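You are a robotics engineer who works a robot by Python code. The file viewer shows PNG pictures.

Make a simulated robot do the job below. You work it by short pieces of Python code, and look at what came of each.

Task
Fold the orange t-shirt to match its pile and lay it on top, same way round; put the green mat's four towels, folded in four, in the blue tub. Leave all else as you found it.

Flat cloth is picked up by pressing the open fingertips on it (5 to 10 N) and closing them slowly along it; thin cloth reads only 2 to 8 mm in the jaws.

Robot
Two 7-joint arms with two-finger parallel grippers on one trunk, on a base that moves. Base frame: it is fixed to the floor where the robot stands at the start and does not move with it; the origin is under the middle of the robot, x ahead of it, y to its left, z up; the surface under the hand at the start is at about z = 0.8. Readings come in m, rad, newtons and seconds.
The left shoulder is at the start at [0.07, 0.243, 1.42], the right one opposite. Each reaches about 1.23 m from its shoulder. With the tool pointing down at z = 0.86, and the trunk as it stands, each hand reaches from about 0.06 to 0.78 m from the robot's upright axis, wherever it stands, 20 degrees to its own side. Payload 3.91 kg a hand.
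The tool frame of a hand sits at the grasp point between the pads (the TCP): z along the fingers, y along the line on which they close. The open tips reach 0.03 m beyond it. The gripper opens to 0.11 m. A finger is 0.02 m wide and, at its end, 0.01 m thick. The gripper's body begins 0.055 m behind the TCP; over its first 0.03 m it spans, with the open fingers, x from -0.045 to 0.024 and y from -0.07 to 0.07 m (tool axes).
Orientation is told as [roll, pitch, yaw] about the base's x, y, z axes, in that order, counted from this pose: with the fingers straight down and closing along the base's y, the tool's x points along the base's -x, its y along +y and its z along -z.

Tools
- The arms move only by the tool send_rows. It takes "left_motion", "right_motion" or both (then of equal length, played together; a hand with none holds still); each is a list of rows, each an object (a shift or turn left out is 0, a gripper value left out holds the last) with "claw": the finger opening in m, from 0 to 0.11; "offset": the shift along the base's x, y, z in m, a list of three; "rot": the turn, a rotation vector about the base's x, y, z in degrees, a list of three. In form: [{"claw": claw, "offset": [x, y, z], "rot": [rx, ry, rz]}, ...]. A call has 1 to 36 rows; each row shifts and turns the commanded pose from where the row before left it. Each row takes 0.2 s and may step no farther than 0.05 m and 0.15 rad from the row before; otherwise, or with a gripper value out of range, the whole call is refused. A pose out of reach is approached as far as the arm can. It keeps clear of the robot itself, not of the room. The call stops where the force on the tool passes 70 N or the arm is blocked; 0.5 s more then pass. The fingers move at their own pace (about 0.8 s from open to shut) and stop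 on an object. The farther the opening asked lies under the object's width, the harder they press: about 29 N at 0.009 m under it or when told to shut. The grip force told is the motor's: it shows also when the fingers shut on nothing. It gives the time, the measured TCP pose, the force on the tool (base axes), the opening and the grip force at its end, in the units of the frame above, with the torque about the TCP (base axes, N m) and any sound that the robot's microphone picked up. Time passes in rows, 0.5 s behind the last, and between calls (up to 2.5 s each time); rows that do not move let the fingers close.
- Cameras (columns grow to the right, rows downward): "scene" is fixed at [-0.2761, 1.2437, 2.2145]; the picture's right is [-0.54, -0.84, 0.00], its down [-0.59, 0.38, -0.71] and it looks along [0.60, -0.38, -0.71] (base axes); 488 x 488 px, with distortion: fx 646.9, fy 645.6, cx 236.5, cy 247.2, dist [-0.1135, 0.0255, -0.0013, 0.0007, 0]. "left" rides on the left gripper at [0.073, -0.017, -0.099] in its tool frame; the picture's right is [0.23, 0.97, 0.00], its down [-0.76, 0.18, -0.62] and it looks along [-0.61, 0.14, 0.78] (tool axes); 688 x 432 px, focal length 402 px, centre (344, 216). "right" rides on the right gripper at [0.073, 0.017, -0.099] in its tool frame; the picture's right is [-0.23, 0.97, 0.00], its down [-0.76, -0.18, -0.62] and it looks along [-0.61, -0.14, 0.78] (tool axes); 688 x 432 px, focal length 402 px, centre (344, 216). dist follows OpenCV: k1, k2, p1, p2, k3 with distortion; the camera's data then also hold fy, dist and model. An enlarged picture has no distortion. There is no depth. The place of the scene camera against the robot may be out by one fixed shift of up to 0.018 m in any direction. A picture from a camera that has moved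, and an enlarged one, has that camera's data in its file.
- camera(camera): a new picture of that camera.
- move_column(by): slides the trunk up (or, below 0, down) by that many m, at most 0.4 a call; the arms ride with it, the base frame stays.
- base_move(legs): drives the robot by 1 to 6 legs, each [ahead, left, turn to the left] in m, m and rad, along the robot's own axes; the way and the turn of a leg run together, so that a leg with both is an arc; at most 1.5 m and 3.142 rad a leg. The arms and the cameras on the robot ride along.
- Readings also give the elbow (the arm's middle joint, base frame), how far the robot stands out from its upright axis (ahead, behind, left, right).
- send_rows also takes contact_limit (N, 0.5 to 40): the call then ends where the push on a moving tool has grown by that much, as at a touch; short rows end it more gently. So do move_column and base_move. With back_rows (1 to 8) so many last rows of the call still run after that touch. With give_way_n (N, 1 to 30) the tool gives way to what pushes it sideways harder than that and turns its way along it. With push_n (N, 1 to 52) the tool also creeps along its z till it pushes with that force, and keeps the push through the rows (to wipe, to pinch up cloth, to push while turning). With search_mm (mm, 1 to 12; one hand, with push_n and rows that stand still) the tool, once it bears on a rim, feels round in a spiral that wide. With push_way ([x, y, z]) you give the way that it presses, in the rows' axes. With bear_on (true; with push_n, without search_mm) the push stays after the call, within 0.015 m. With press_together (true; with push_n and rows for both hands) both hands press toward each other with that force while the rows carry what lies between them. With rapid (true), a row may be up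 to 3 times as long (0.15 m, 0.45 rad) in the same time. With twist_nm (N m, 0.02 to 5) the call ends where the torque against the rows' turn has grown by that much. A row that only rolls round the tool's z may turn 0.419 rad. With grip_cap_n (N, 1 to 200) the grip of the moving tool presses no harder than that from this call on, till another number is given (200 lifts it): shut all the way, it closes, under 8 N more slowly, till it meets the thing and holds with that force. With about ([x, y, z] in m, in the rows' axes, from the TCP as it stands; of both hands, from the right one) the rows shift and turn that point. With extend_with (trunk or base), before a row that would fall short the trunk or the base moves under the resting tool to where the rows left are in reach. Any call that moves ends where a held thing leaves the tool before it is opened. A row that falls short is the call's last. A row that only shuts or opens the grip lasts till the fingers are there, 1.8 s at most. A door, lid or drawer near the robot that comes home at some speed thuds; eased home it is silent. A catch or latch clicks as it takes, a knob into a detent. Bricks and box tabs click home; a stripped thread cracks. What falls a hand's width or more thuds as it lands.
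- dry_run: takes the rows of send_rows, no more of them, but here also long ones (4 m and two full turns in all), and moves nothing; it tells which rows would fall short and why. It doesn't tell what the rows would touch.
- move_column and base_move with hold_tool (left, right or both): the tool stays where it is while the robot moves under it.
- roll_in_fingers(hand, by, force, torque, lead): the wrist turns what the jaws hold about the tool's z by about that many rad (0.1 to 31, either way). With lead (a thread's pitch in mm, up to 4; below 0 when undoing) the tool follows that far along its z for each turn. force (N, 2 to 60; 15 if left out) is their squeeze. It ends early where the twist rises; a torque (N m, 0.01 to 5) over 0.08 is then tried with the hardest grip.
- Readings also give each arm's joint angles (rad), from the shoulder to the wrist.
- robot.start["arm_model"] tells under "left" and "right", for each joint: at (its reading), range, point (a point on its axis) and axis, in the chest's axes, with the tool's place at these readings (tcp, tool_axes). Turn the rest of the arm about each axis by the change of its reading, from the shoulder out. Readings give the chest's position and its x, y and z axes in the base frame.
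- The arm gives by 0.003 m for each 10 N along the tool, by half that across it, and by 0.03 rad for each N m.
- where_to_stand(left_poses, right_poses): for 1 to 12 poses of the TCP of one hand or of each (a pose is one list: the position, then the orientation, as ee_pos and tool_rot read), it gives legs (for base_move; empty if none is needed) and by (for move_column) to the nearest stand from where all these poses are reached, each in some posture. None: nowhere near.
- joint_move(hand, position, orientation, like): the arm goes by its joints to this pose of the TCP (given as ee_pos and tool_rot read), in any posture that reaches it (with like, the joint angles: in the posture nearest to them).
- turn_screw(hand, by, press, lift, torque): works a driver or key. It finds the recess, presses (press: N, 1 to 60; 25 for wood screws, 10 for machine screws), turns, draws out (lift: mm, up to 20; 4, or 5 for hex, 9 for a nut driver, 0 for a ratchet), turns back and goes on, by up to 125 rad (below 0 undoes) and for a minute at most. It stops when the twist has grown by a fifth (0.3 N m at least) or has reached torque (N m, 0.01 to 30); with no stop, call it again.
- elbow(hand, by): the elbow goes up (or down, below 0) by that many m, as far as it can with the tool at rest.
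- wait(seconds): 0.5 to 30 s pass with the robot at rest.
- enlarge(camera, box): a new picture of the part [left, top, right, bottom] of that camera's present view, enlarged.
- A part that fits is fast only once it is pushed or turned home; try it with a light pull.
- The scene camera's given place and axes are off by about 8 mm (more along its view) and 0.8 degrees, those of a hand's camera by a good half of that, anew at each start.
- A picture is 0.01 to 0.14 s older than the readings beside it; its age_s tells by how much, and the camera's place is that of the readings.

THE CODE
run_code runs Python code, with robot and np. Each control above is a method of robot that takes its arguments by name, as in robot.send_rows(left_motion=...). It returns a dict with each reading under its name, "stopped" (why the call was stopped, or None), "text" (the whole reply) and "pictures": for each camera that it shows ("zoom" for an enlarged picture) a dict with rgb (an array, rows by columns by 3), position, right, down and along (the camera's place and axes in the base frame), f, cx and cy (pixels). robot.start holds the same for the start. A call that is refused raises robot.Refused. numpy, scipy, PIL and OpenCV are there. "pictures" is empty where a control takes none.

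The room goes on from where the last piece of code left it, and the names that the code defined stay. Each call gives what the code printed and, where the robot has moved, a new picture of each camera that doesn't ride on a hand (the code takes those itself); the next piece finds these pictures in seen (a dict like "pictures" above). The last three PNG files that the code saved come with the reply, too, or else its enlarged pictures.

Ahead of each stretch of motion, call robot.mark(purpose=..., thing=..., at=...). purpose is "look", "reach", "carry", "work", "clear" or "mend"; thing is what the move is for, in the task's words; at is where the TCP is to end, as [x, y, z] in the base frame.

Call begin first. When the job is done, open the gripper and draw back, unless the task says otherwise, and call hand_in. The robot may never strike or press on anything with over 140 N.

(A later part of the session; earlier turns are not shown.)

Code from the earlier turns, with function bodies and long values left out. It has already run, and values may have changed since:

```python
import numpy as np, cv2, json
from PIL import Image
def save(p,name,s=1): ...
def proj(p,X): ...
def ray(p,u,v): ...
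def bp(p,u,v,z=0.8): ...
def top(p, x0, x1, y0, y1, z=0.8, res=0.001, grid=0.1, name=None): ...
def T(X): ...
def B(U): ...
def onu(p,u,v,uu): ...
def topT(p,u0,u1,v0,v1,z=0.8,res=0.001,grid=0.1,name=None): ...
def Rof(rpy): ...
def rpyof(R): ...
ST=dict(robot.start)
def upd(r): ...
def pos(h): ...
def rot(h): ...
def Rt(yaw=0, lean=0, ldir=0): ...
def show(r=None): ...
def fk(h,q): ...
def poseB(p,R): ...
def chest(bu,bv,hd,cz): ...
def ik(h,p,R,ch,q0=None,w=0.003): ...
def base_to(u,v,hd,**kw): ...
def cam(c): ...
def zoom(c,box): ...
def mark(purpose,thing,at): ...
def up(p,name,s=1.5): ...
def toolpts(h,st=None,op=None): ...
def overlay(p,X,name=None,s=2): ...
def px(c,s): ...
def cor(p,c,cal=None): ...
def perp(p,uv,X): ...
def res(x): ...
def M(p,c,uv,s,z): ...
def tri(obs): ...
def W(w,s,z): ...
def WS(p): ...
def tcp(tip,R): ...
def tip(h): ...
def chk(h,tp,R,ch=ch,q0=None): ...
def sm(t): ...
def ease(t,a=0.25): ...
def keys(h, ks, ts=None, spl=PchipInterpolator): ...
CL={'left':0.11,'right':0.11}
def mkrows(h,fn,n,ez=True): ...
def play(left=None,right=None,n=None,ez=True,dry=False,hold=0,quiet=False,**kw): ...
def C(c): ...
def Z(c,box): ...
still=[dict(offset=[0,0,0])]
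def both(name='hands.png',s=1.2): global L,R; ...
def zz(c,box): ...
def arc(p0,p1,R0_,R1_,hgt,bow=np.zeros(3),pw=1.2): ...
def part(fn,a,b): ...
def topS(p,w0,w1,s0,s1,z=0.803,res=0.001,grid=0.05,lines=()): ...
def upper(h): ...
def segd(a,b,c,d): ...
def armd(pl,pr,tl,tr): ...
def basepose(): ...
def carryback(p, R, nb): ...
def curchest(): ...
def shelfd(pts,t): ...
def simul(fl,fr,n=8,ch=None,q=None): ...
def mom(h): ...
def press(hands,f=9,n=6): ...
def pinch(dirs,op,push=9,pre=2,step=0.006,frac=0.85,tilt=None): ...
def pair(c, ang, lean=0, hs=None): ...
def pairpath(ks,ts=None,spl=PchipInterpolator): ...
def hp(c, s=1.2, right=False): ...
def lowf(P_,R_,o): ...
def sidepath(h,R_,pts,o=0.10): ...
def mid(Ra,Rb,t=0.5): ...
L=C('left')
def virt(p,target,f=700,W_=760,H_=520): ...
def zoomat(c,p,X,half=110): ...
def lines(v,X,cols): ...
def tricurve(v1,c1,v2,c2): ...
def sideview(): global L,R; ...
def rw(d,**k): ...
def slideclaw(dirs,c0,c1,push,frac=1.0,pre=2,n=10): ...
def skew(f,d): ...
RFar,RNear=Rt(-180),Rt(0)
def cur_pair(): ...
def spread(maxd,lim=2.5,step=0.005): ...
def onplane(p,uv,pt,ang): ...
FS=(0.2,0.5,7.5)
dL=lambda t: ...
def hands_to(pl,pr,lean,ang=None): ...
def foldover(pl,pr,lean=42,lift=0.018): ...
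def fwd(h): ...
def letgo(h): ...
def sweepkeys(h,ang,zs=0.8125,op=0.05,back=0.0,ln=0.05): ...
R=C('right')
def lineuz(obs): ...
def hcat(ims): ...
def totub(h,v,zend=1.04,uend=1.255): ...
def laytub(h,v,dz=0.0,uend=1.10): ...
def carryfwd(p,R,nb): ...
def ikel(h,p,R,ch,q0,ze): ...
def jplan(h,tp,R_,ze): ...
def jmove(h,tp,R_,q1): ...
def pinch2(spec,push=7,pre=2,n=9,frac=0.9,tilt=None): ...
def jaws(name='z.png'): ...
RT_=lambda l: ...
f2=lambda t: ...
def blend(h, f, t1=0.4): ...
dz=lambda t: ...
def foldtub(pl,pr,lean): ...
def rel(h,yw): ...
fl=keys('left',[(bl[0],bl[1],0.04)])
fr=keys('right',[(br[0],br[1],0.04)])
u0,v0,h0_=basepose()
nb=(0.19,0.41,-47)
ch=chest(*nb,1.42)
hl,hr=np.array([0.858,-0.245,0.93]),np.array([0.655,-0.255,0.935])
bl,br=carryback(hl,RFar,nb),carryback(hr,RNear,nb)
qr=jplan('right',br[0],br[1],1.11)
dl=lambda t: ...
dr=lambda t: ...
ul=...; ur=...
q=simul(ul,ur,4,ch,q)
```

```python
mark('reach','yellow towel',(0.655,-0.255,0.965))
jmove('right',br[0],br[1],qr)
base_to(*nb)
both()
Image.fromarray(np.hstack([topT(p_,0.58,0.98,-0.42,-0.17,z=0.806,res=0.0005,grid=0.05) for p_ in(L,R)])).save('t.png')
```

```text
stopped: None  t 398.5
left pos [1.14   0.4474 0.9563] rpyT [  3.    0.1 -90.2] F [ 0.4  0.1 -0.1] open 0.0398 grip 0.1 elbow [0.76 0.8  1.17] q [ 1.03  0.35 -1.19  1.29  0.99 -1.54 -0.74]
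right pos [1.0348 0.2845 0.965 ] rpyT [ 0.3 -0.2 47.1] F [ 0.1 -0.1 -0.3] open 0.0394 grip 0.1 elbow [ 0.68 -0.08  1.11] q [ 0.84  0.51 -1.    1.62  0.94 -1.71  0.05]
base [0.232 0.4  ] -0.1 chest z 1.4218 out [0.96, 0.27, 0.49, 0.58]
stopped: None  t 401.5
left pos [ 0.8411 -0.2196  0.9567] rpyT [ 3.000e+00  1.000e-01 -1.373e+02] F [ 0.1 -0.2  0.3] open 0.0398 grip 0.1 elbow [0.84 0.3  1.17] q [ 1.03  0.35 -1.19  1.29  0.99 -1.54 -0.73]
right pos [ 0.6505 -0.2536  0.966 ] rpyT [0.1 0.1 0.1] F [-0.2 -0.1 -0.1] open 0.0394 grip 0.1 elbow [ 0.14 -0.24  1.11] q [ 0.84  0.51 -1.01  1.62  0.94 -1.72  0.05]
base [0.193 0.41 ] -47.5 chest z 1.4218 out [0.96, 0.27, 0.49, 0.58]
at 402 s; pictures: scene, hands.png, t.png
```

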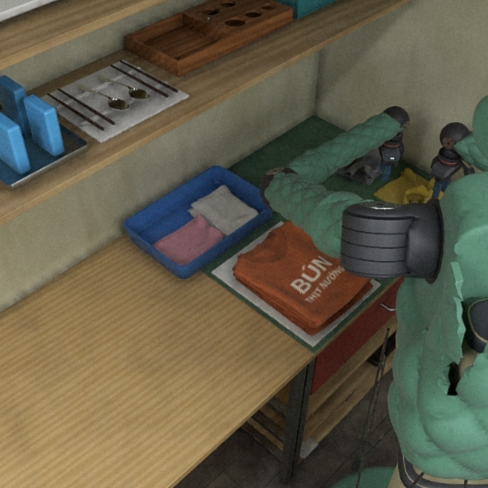

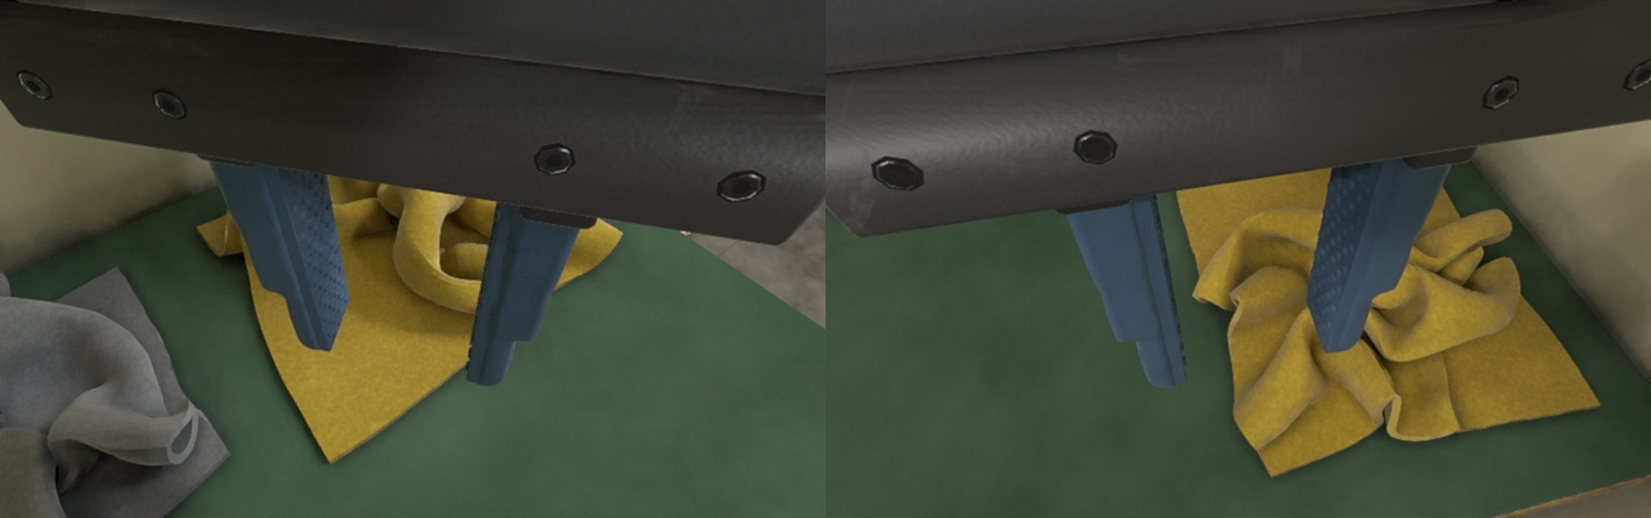

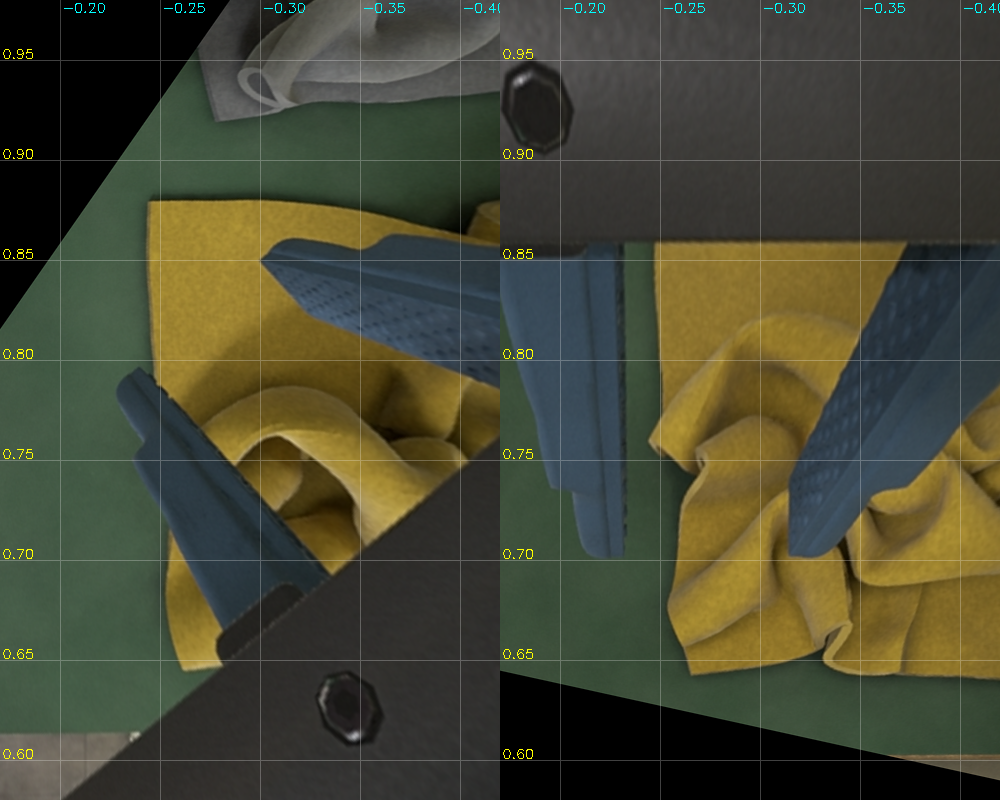

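```python
CL['left']=0.04;CL['right']=0.04
RYl,RYr=Rt(-180,3,90),Rt(10,3,100)
gl=np.array([0.863,-0.257,0.809]);gr=np.array([0.657,-0.273,0.809])
mark('reach','yellow towel',tcp(gl,RYl))
play(keys('left',[(gl+[-0.003,0.005,0.075],mid(rot('left'),RYl,0.8),0.04),(gl+[0,0,0.04],RYl,0.04)],ts=[0.65,1]),keys('right',[(gr+[0,0,0.04],RYr,0.04)]),n=6)
both()
Image.fromarray(np.hstack([topT(L,0.80,0.92,-0.33,-0.21,z=0.805,res=0.00022,grid=0.02),topT(R,0.61,0.73,-0.34,-0.22,z=0.805,res=0.00022,grid=0.02)])).save('t.png')
```

```text
9 rows
stopped: None  t 404.4
left pos [ 0.8644 -0.2541  0.8788] rpyT [  3.   -0.3 179.9] F [0.3 0.2 0.2] open 0.0398 grip 0.2 elbow [0.81 0.26 1.17] q [ 1.05  0.26 -1.27  1.03  1.06 -1.37 -1.6 ]
right pos [ 0.6582 -0.2703  0.8781] rpyT [-3.   0.2  9.9] F [0.3 0.2 0.1] open 0.0394 grip 0.1 elbow [ 0.15 -0.23  1.1 ] q [ 0.81  0.49 -1.08  1.49  0.86 -1.57 -0.16]
base [0.193 0.41 ] -47.5 chest z 1.4218 out [1.0, 0.27, 0.44, 0.57]
at 404 s; pictures: scene, hands.png, t.png
```

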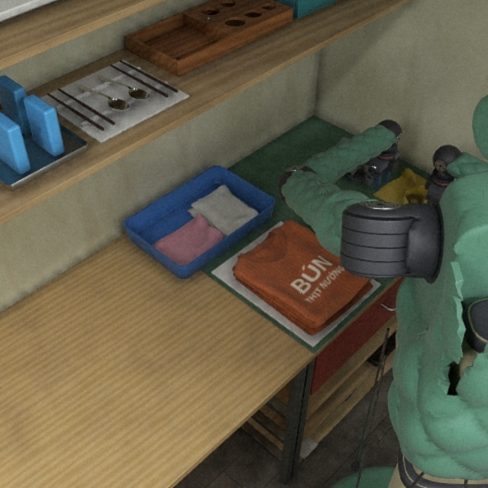

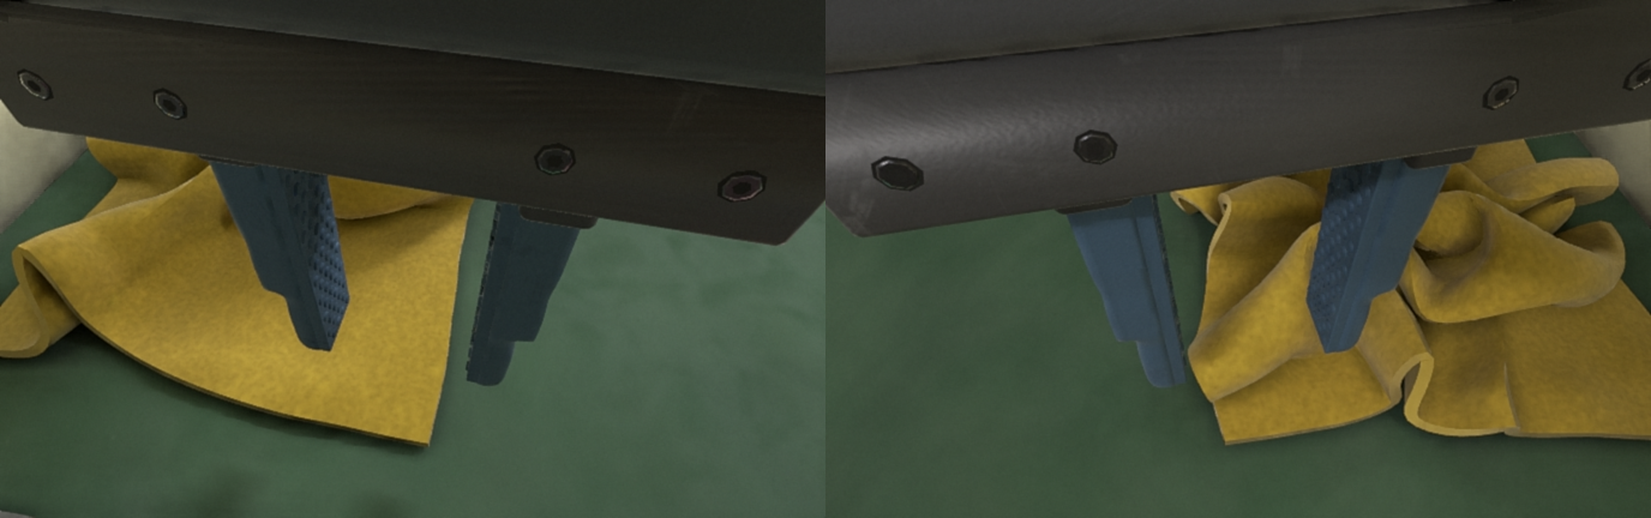

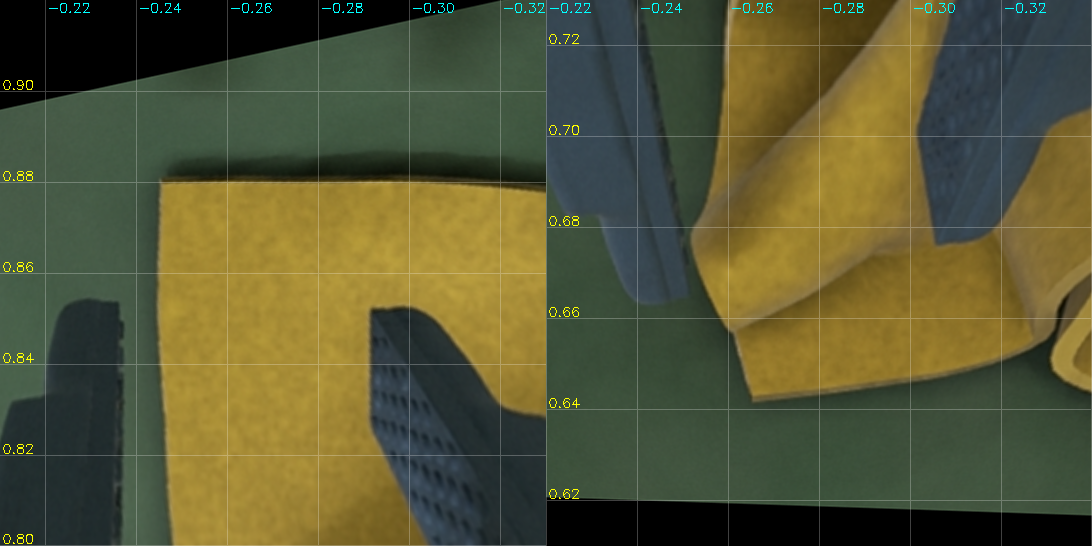

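```python
RYr=Rt(11,3,101)
gl=np.array([0.864,-0.258,0.807]);gr=np.array([0.6495,-0.276,0.807])
play(keys('left',[(gl+[0,0,0.008],RYl,0.04),(gl,RYl,0.04)],ts=[0.65,1]),keys('right',[(gr+[-0.004,0,0.010],RYr,0.04),(gr,RYr,0.04)],ts=[0.65,1]),n=4,quiet=True)
mark('work','yellow towel',(0.864,-0.272,0.832))
press(['left','right'],7,4)
jaws()
```

```text
left F tool [-0.1  0.5 -5.5] centre of pressure (tool x,y) [-0.0149  0.0144] tip [ 0.8641 -0.258   0.8033] y axis [-0.   -1.    0.06]
right F tool [-0.   0.3 -9.5] centre of pressure (tool x,y) [-0.004  -0.0178] tip [ 0.6501 -0.2764  0.8014] y axis [-0.19  0.98 -0.06]
at 407 s; pictures: scene, z.png
```

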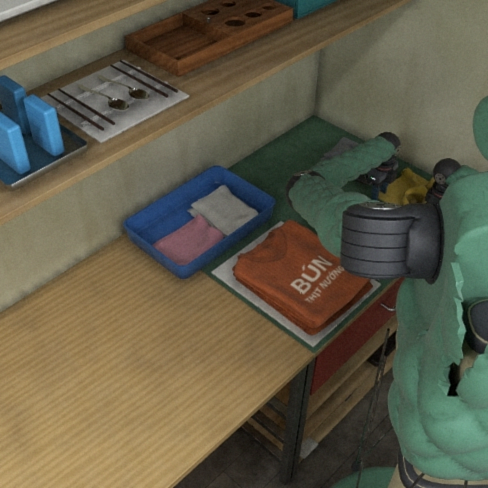

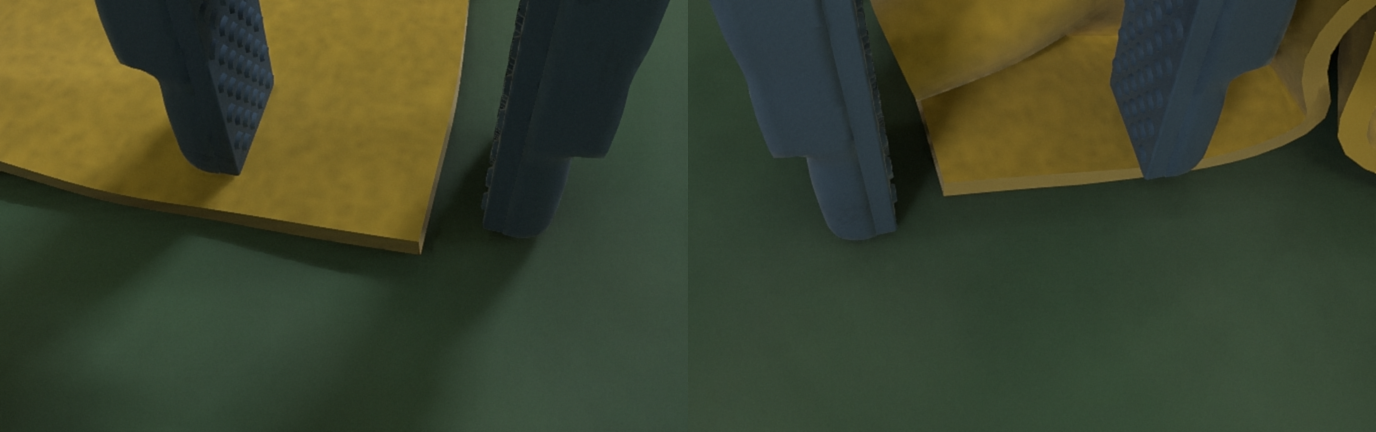

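```python
pinch2({'left':((0,-1),0.04),'right':((0.19,-0.98),0.04)},push=7,pre=1,n=7)
jaws()
```

```text
stopped: None  t 409.3
left pos [ 0.8642 -0.2714  0.8345] rpyT [   2.8    0.2 -179.8] F [0.2 5.5 7.2] open 0.0048 grip 18.7 elbow [0.78 0.22 1.16] q [ 1.04  0.18 -1.3   0.86  1.06 -1.3  -1.65]
right pos [ 0.6528 -0.289   0.8323] rpyT [-2.9 -0.4 11.4] F [-1.2  5.1  6.2] open 0.0049 grip 5.5 elbow [ 0.15 -0.22  1.09] q [ 0.79  0.48 -1.09  1.4   0.84 -1.48 -0.24]
base [0.193 0.41 ] -47.4 chest z 1.4219 out [1.01, 0.27, 0.4, 0.56]
at 409 s; pictures: scene, z.png
```

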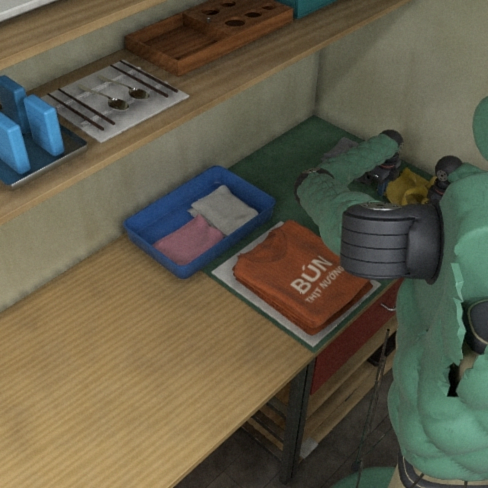

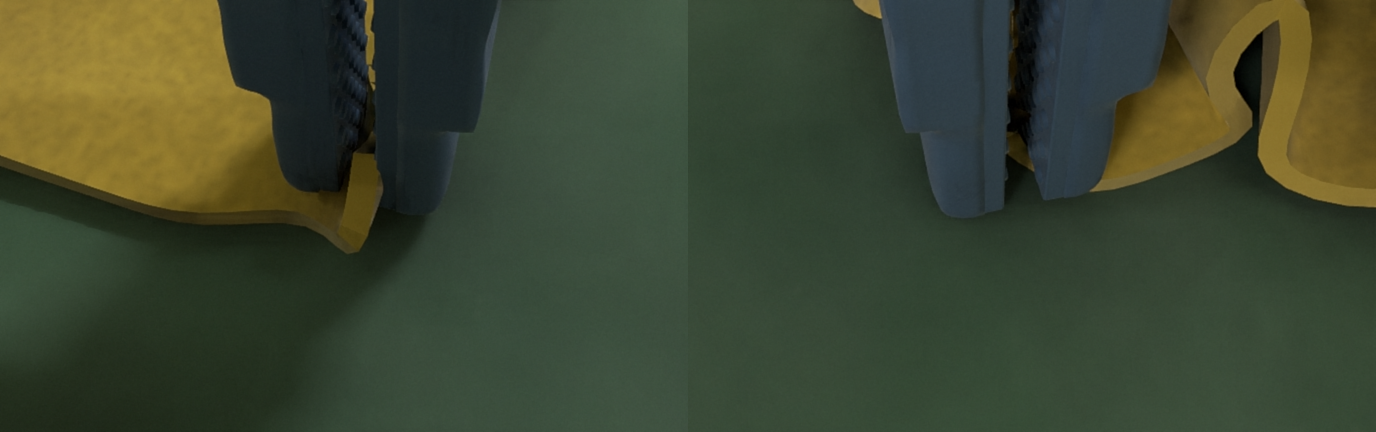

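```python
pl,pr=tip('left'),tip('right')
mark('carry','yellow towel',(0.76,-0.265,0.88))
play(keys('left',[(pl+[0,0,0.0],None),(pl+[0.004,0.004,0.05],Rt(-178,4,90))],ts=[0.2,1]),keys('right',[(pr+[0,0,0.0],None),(pr+[-0.003,0.004,0.05],Rt(8,4,95))],ts=[0.2,1]),n=5)
both();jaws()
```

```text
5 rows
stopped: None  t 410.9
left pos [ 0.8676 -0.2684  0.8815] rpyT [ 3.900e+00 -1.000e-01 -1.783e+02] F [ 0.1 -0.4 -0.2] open 0.0041 grip 29.2 elbow [0.81 0.24 1.17] q [ 1.06  0.24 -1.27  0.99  1.06 -1.35 -1.58]
right pos [ 0.65   -0.2865  0.8794] rpyT [-4.   0.5  7.9] F [ 0.1 -0.2 -0.2] open 0.0051 grip 5.6 elbow [ 0.14 -0.23  1.1 ] q [ 0.81  0.5  -1.07  1.49  0.84 -1.57 -0.15]
base [0.193 0.41 ] -47.5 chest z 1.4219 out [1.01, 0.27, 0.43, 0.57]
at 411 s; pictures: scene, hands.png, z.png
```

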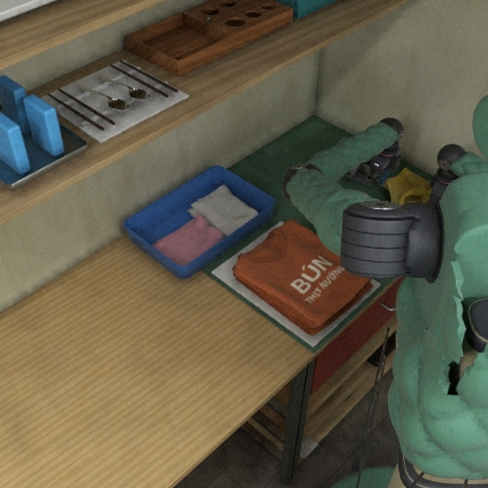

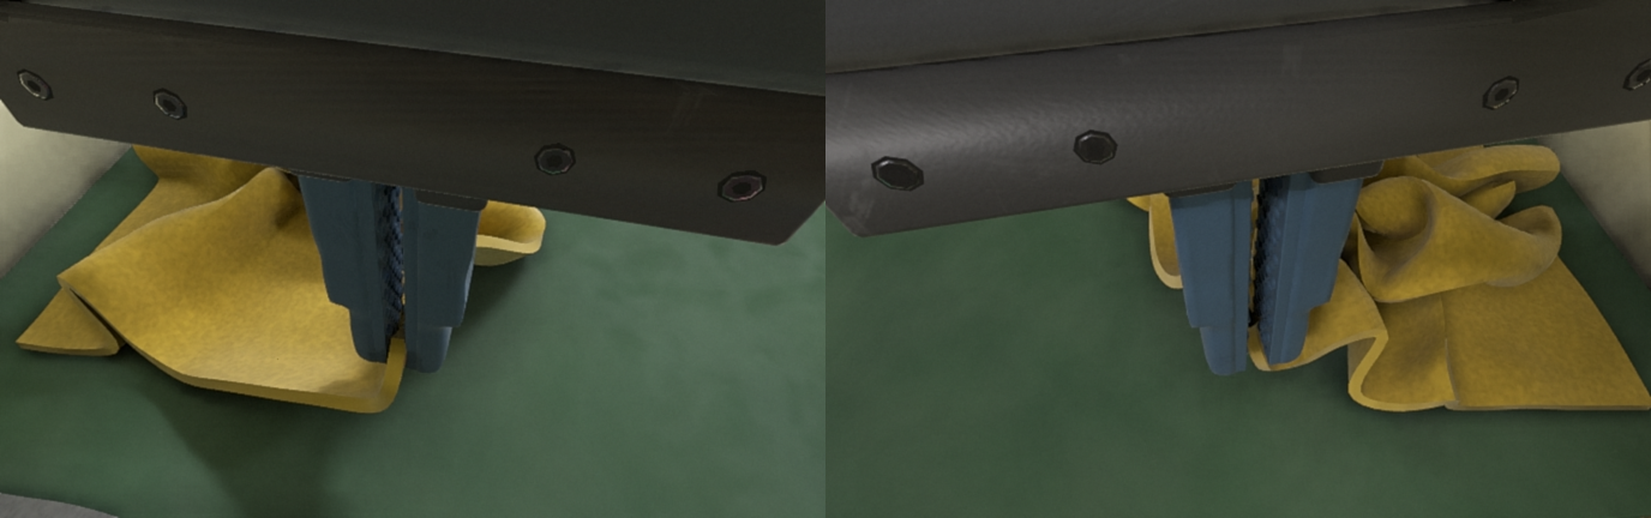

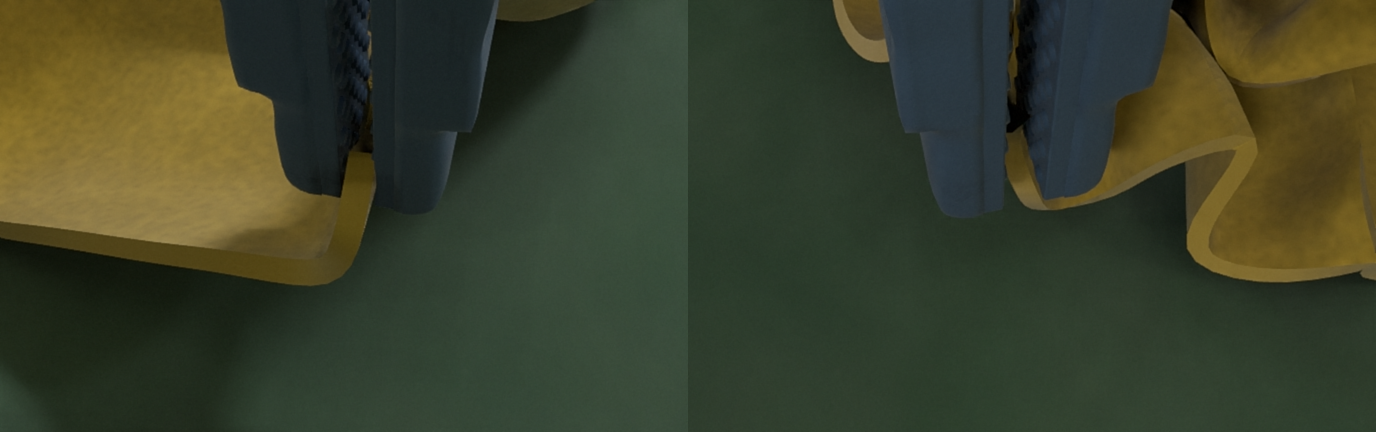

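```python
r=robot.send_rows(right_motion=[dict(claw=0.0)]);show(r);print(r['text'][:600])
jaws()
```

```text
stopped: None  t 411.2
left pos [ 0.8676 -0.2676  0.8821] rpyT [ 4.000e+00 -1.000e-01 -1.783e+02] F [-0.  -0.2 -0.3] open 0.0041 grip 28.8 elbow [0.81 0.25 1.17] q [ 1.06  0.24 -1.27  0.99  1.06 -1.35 -1.58]
right pos [ 0.6496 -0.2859  0.88  ] rpyT [-4.   0.5  7.9] F [ 0.2 -0.1 -0.1] open 0.0051 grip 5.5 elbow [ 0.14 -0.23  1.1 ] q [ 0.81  0.5  -1.07  1.49  0.84 -1.57 -0.15]
base [0.193 0.41 ] -47.5 chest z 1.4219 out [1.01, 0.27, 0.43, 0.57]
time: 411.2
left_ee_pos: [0.9059, -0.0608, 0.8821]
left_tool_rot: [0.07, -0.002, -2.88]
left_contact_force: [0.0, -0.2, -0.3]
left_mean force: [0.21, -0.39, -0.02]
left_moment: [0.03, 0.01, -0.07]
left_opening: 0.0041
left_grasp_force: 28.8
left_joint angles: [1.056, 0.241, -1.267, 0.99, 1.059, -1.353, -1.58]
left_elbow: [0.73, 0.425, 1.17]
right_ee_pos: [0.698, -0.1288, 0.88]
right_tool_rot: [-0.07, 0.009, 0.37]
right_contact_force: [0.2, -0.1, -0.1]
right_mean force: [0.14, -0.12, -0.19]
right_moment: [0.02, 0.05, 0.03]
right_opening: 0.0051
right_grasp_force: 5.5
right_joint angles: [0.808,
at 411 s; pictures: scene, z.png
```

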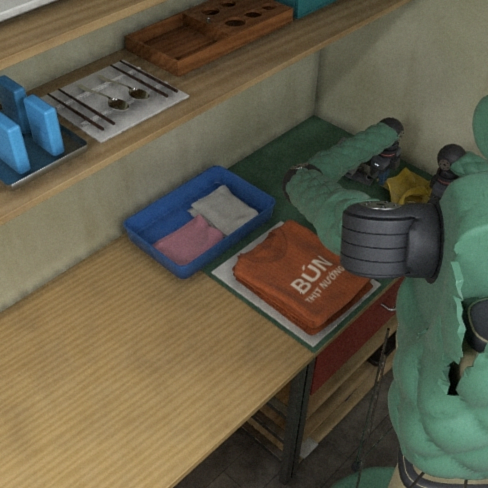

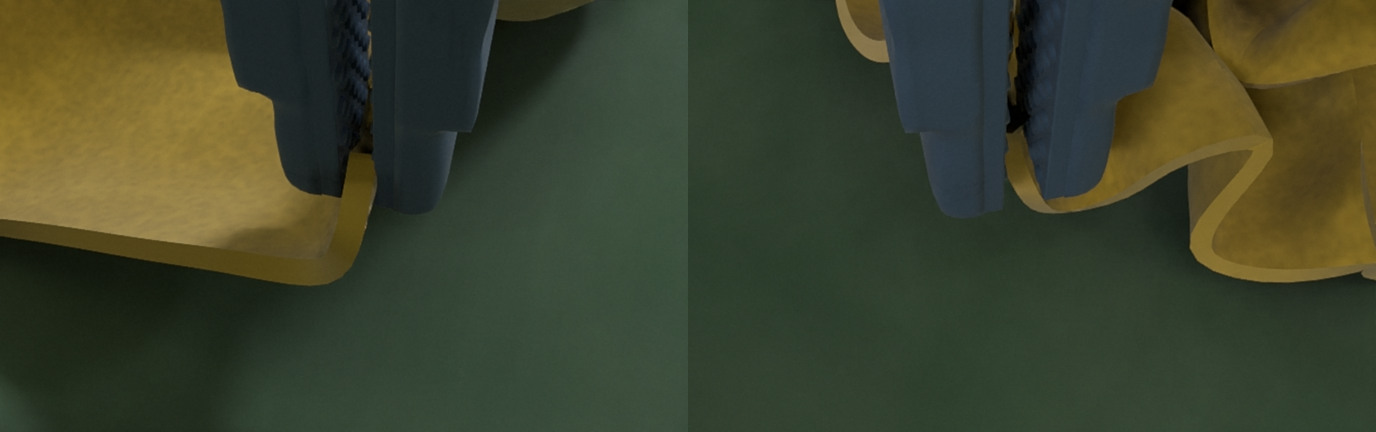

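```python
r=robot.send_rows(right_motion=[dict(claw=0.0)]+still*2,grip_cap_n=28);show(r)
Image.fromarray(zz('right',[264,70,394,200])).save('z.png')
```

```text
stopped: None  t 411.9
left pos [ 0.8676 -0.2678  0.8818] rpyT [ 3.900e+00 -1.000e-01 -1.783e+02] F [ 0.2 -0.4 -0.1] open 0.0041 grip 28.9 elbow [0.81 0.25 1.17] q [ 1.06  0.24 -1.27  0.99  1.06 -1.35 -1.58]
right pos [ 0.6498 -0.2861  0.8797] rpyT [-4.   0.5  7.9] F [ 0.2 -0.  -0.2] open 0.0051 grip 6.0 elbow [ 0.14 -0.23  1.1 ] q [ 0.81  0.5  -1.07  1.49  0.84 -1.57 -0.15]
base [0.193 0.41 ] -47.5 chest z 1.4219 out [1.01, 0.27, 0.43, 0.57]
at 412 s; pictures: scene, z.png
```

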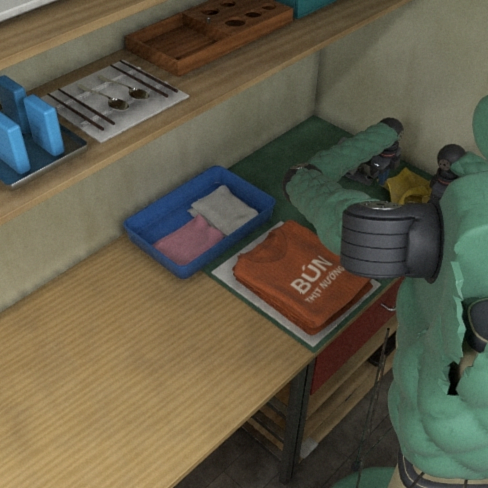

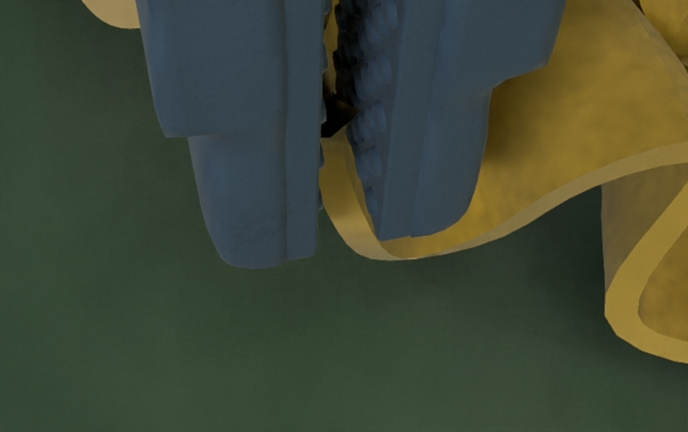

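```python
c0,a0,h0=cur_pair();print(c0,a0,h0)
ul,ur=pairpath([(c0,a0,-4,h0),((0.755,-0.25,0.94),-80,-9,0.13),((0.742,-0.19,1.05),-66,-20,0.155),((0.725,-0.115,1.15),-52,-32,0.175)],ts=[0,0.3,0.65,1])
ul,ur=blend('left',ul),blend('right',ur)
mark('carry','yellow towel',(0.715,-0.10,1.175))
r=play(ul,ur,n=13,grip_cap_n=200)
both();jaws();save(Z('scene',[290,60,470,260]),'z2.png',1.6)
```

```text
[ 0.7587058  -0.27899207  0.85082204] -85.17636615609459 0.10925106246201613
13 rows
stopped: None  t 415.6
left pos [0.853  0.0054 1.176 ] rpyT [ 3.24e+01 -1.00e-01 -1.42e+02] F [ 0.1 -0.3 -0.6] open 0.0037 grip 28.6 elbow [0.93 0.56 1.23] q [ 0.98  0.88 -1.03  2.13  0.8  -1.5  -0.58]
right pos [ 0.5767 -0.2103  1.1746] rpyT [-32.   -0.1  37.7] F [ 0.1  0.3 -0.3] open 0.0048 grip 4.9 elbow [ 0.06 -0.3   1.21] q [ 1.    0.75 -1.08  2.17  0.71 -1.7  -0.32]
base [0.193 0.41 ] -47.5 chest z 1.4219 out [0.77, 0.27, 0.73, 0.68]
at 417 s; pictures: scene, hands.png, z.png, z2.png
```

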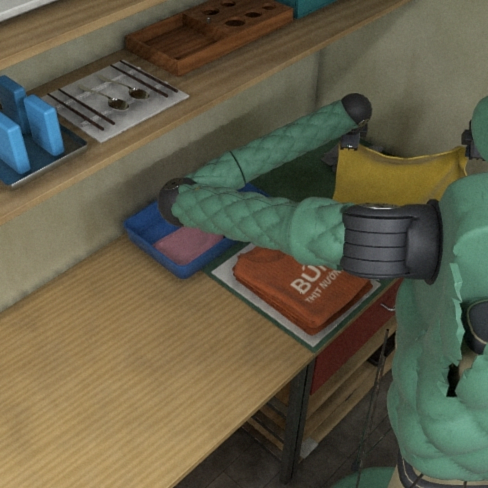

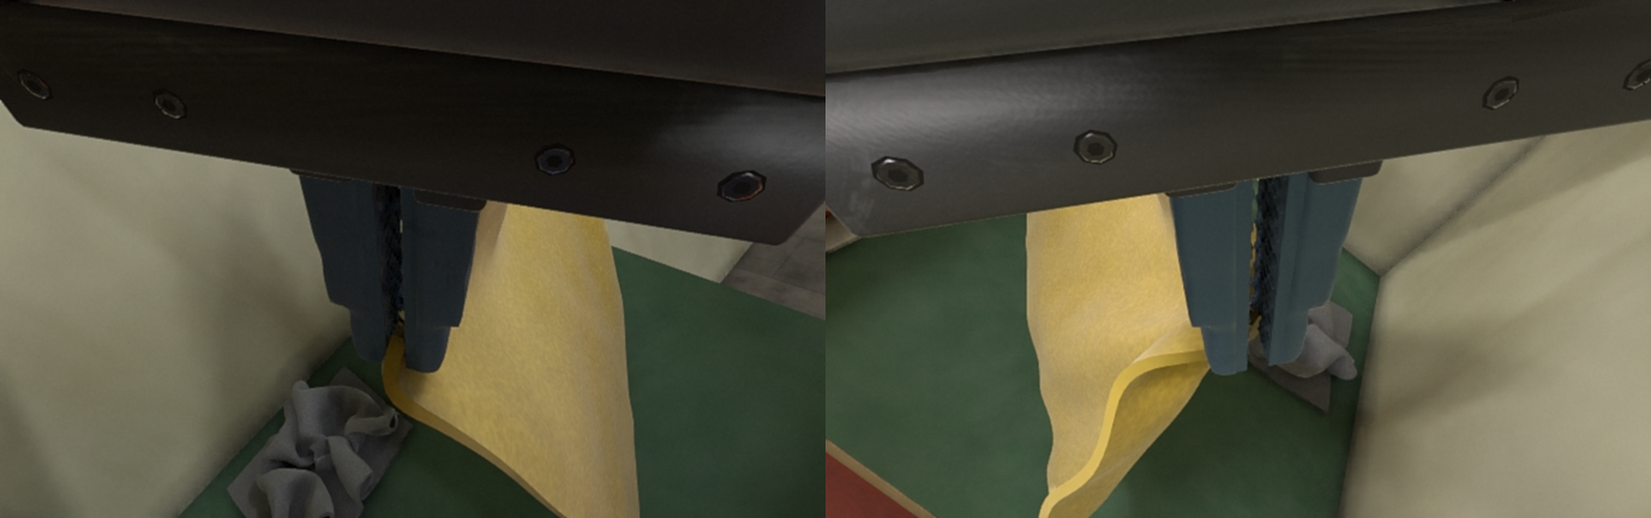

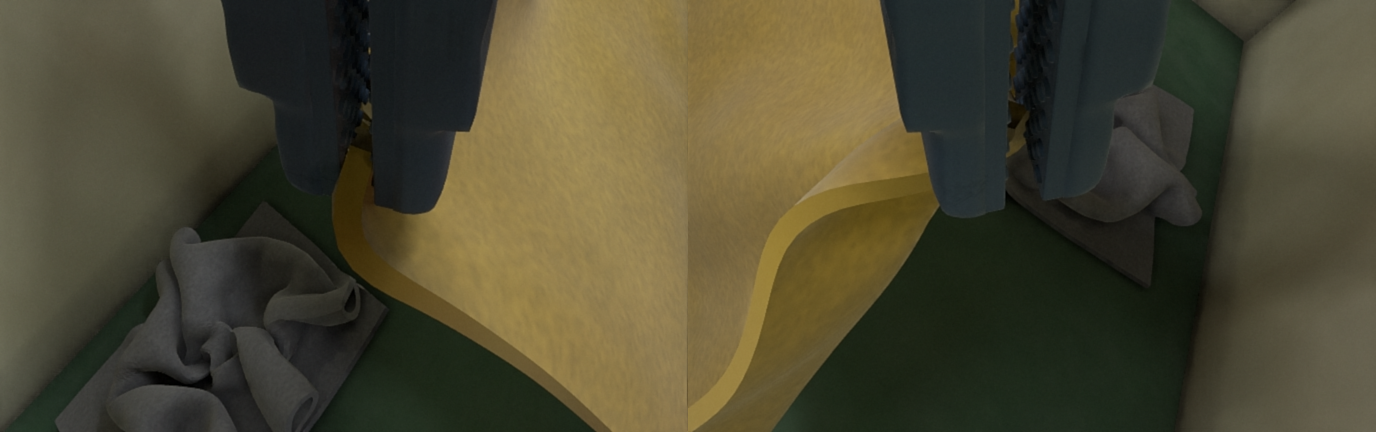

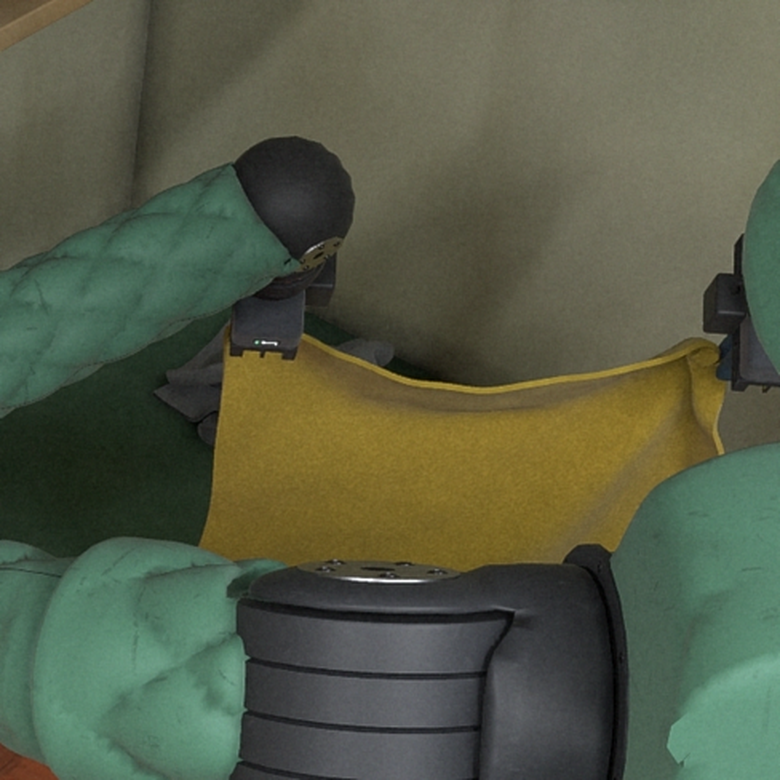

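```python
Lgrey=L;Lgz=Z('left',[340,0,560,140]);save(Lgz,'z2.png',1.5)
c0,a0,h0=cur_pair()
ul,ur=pairpath([(c0,a0,-32,h0),(c0+[-0.005,0.015,0.03],-52,-34,0.189)])
mark('carry','yellow towel',(0.9,0.66,1.205))
r=play(ul,ur,n=4)
if ST['right_opening']>0.003:
    base_to(*FS)
both();print(cur_pair())
```

```text
4 rows
stopped: None  t 421.3
left pos [0.8589 0.0292 1.2044] rpyT [  33.8    0.  -141.8] F [-0.  -0.2 -0.3] open 0.0037 grip 30.3 elbow [0.93 0.58 1.25] q [ 1.    0.93 -1.    2.18  0.83 -1.51 -0.58]
right pos [ 0.5606 -0.2032  1.2043] rpyT [-33.8  -0.2  38.3] F [ 0.2 -0.1 -0.2] open 0.0048 grip 4.8 elbow [ 0.05 -0.31  1.22] q [ 1.02  0.77 -1.06  2.23  0.72 -1.73 -0.32]
base [0.193 0.41 ] -47.5 chest z 1.4218 out [0.76, 0.27, 0.75, 0.69]
stopped: None  t 424.7
left pos [0.8968 0.8273 1.2045] rpyT [ 33.9   0.  -87. ] F [ 0.6  0.2 -0.5] open 0.0037 grip 29.2 elbow [0.48 1.2  1.25] q [ 1.    0.93 -1.    2.18  0.83 -1.51 -0.58]
right pos [0.9155 0.4497 1.2054] rpyT [-34.2  -0.2  93.2] F [ 0.   0.2 -0.5] open 0.0044 grip 3.9 elbow [ 0.71 -0.03  1.22] q [ 1.02  0.77 -1.06  2.23  0.72 -1.73 -0.32]
base [0.2   0.505] 7.7 chest z 1.4219 out [0.76, 0.27, 0.75, 0.69]
(array([0.92292043, 0.63946783, 1.18009727]), np.float64(2.861916894364228), np.float64(0.18893626779250453))
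at 425 s; pictures: scene, z2.png, hands.png
```

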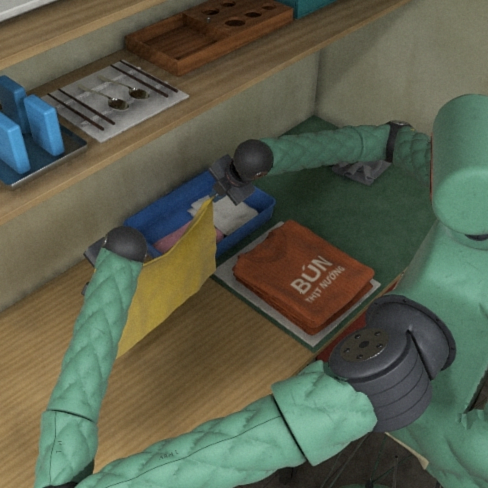

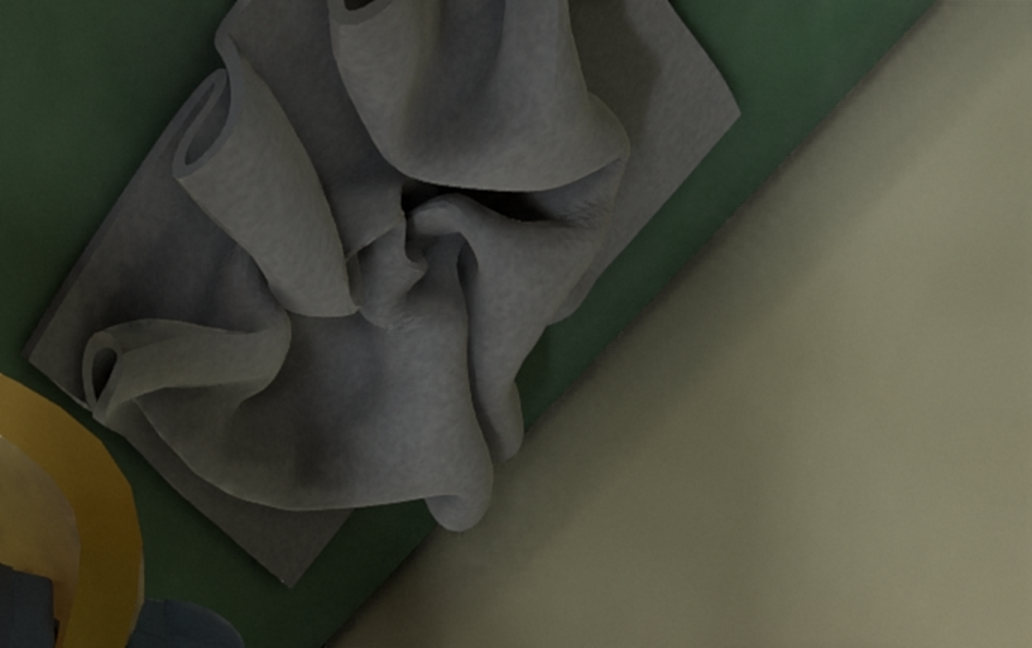

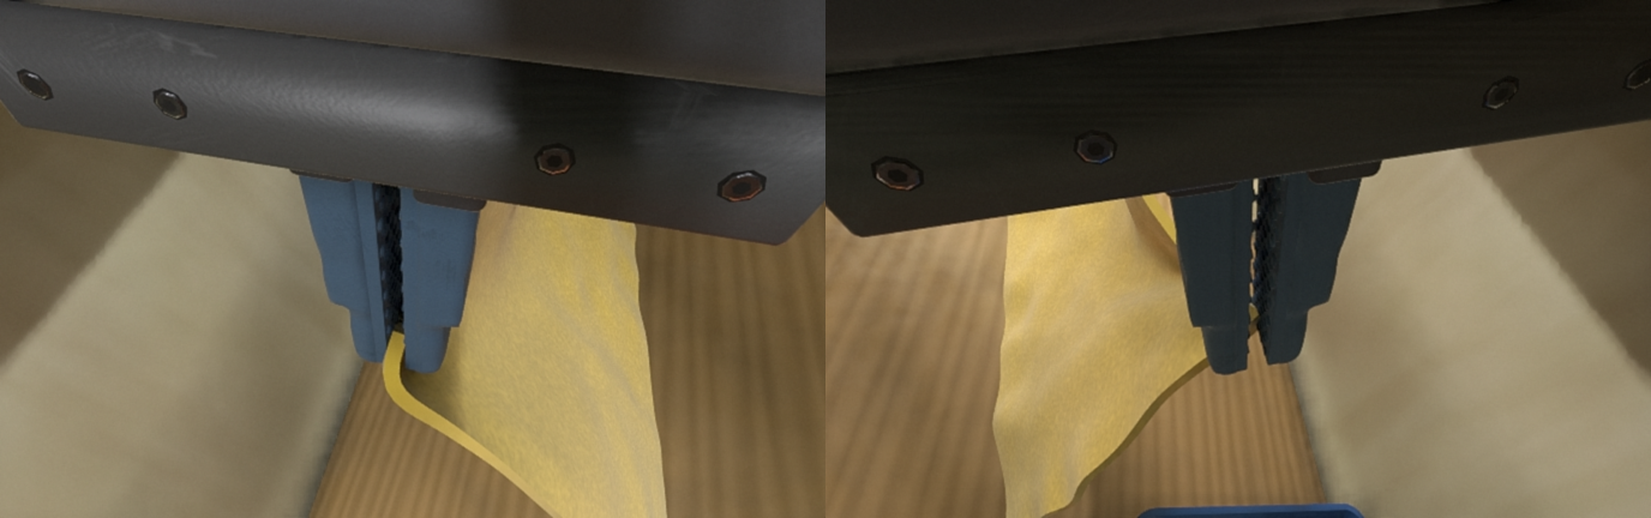

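```python
c0,a0,h0=cur_pair();VC=0.70
vl,vr=pairpath([(c0,a0,-34,h0),((0.912,VC,1.105),0,-28,0.191),((0.875,VC,1.04),0,-22,0.193),((0.80,VC,0.975),0,-14,0.194),((0.735,VC,0.932),0,-4,0.194)],ts=[0,0.25,0.47,0.74,1])
dz=lambda t:np.array([0,0,-0.006*min(1,4*t)])
mark('work','yellow towel',(0.733,VC,0.962))
r=play(skew(vl,dz),skew(vr,lambda t:-dz(t)),n=13)
both();zs=Z('scene',[40,260,268,488]);save(zs,'z.png',1.6)
```

```text
13 rows
stopped: None  t 428.8
left pos [0.7333 0.893  0.9557] rpyT [  3.9  -0.1 -90. ] F [ 0.2 -0.  -0.1] open 0.0037 grip 28.9 elbow [0.36 1.24 1.23] q [ 0.71  1.11 -1.16  2.14  1.01 -1.41 -0.7 ]
right pos [0.7339 0.5054 0.9679] rpyT [-4.1 -0.1 89.8] F [-0.2  0.4 -0.1] open 0.0026 grip 29.1 elbow [0.64 0.01 1.09] q [ 0.7   0.66 -1.2   2.2   0.82 -1.76 -0.1 ]
base [0.2   0.505] 7.6 chest z 1.4219 out [0.63, 0.27, 0.8, 0.63]
at 429 s; pictures: scene, hands.png, z.png
```

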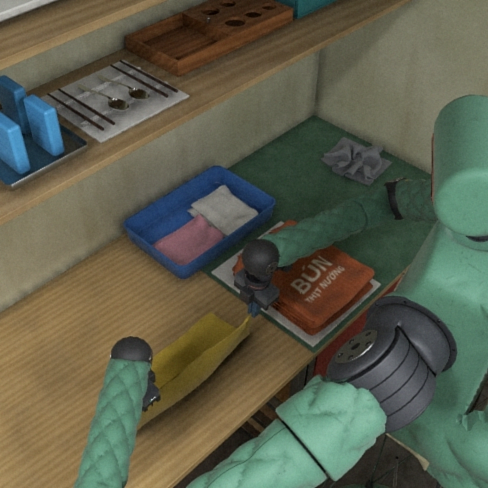

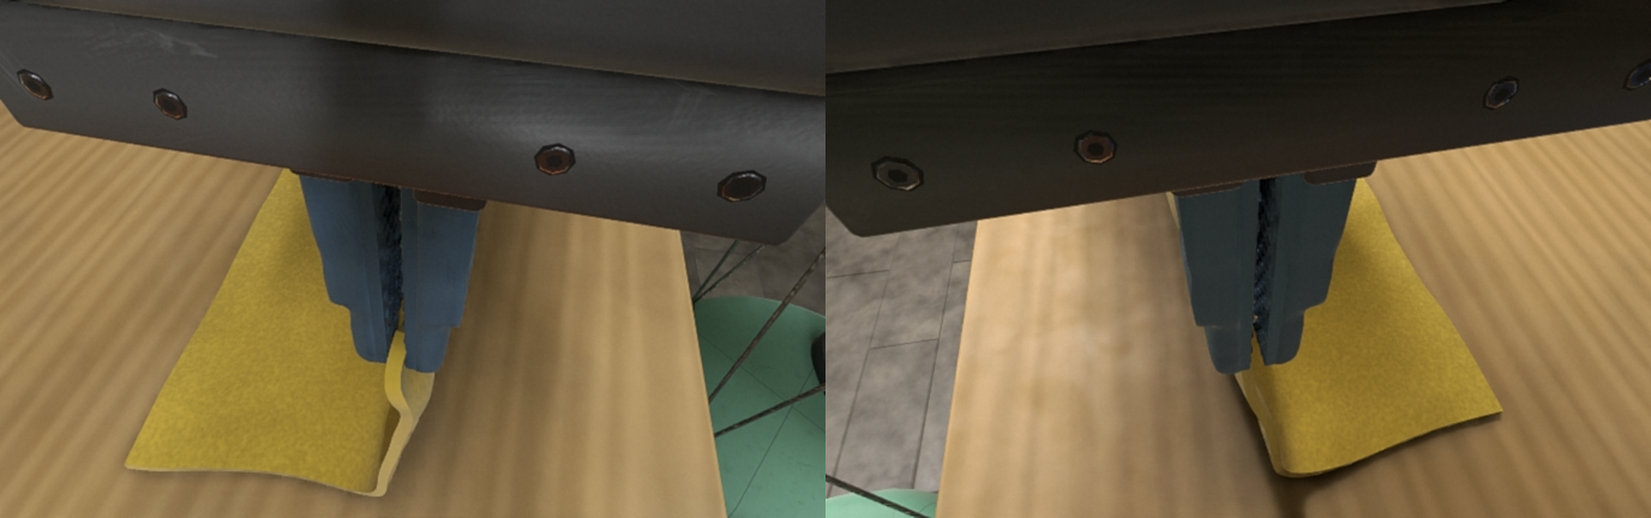

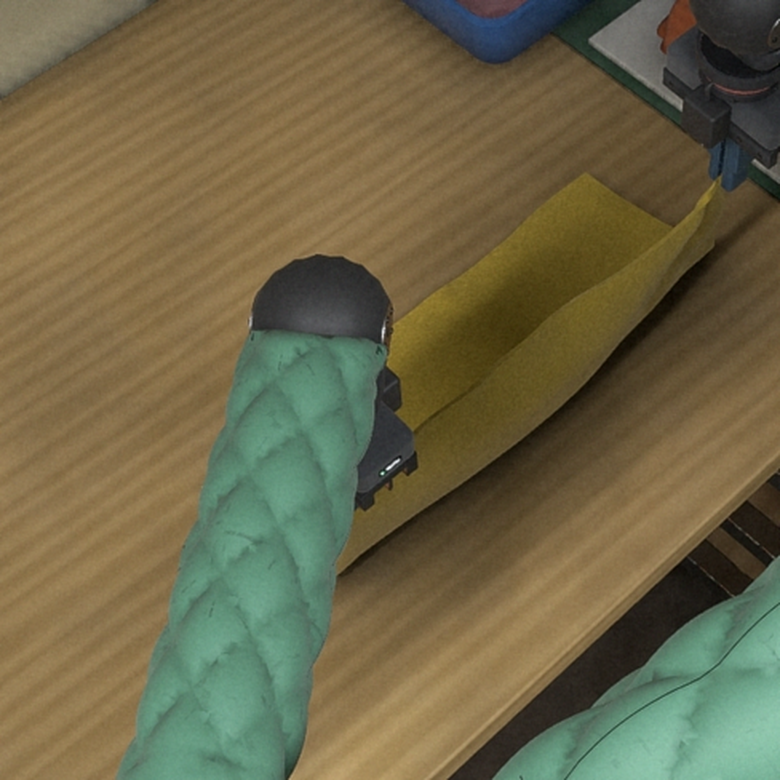

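```python
cl=T(bp(L,*hp((124,465)),0.803));cr=T(bp(R,*hp((1502,412),right=True),0.803));print(cl.round(4),cr.round(4),np.linalg.norm(cl-cr))
print(T(bp(L,*hp((378,494)),0.803)).round(4),T(bp(R,*hp((1295,474),right=True),0.803)).round(4),T(bp(zs,*px((586,173),1.6),0.805)).round(4))
Image.fromarray(np.hstack([zz('left',[294,60,434,190]),zz('right',[254,60,394,190])])).save('z.png')
```

```text
[0.8865 0.9264 0.803 ] [0.8987 0.5079 0.803 ] 0.41869371769956154
[0.7534 0.9121 0.803 ] [0.7702 0.4993 0.803 ] [0.8997 0.5078 0.805 ]
at 429 s; pictures: z.png
```

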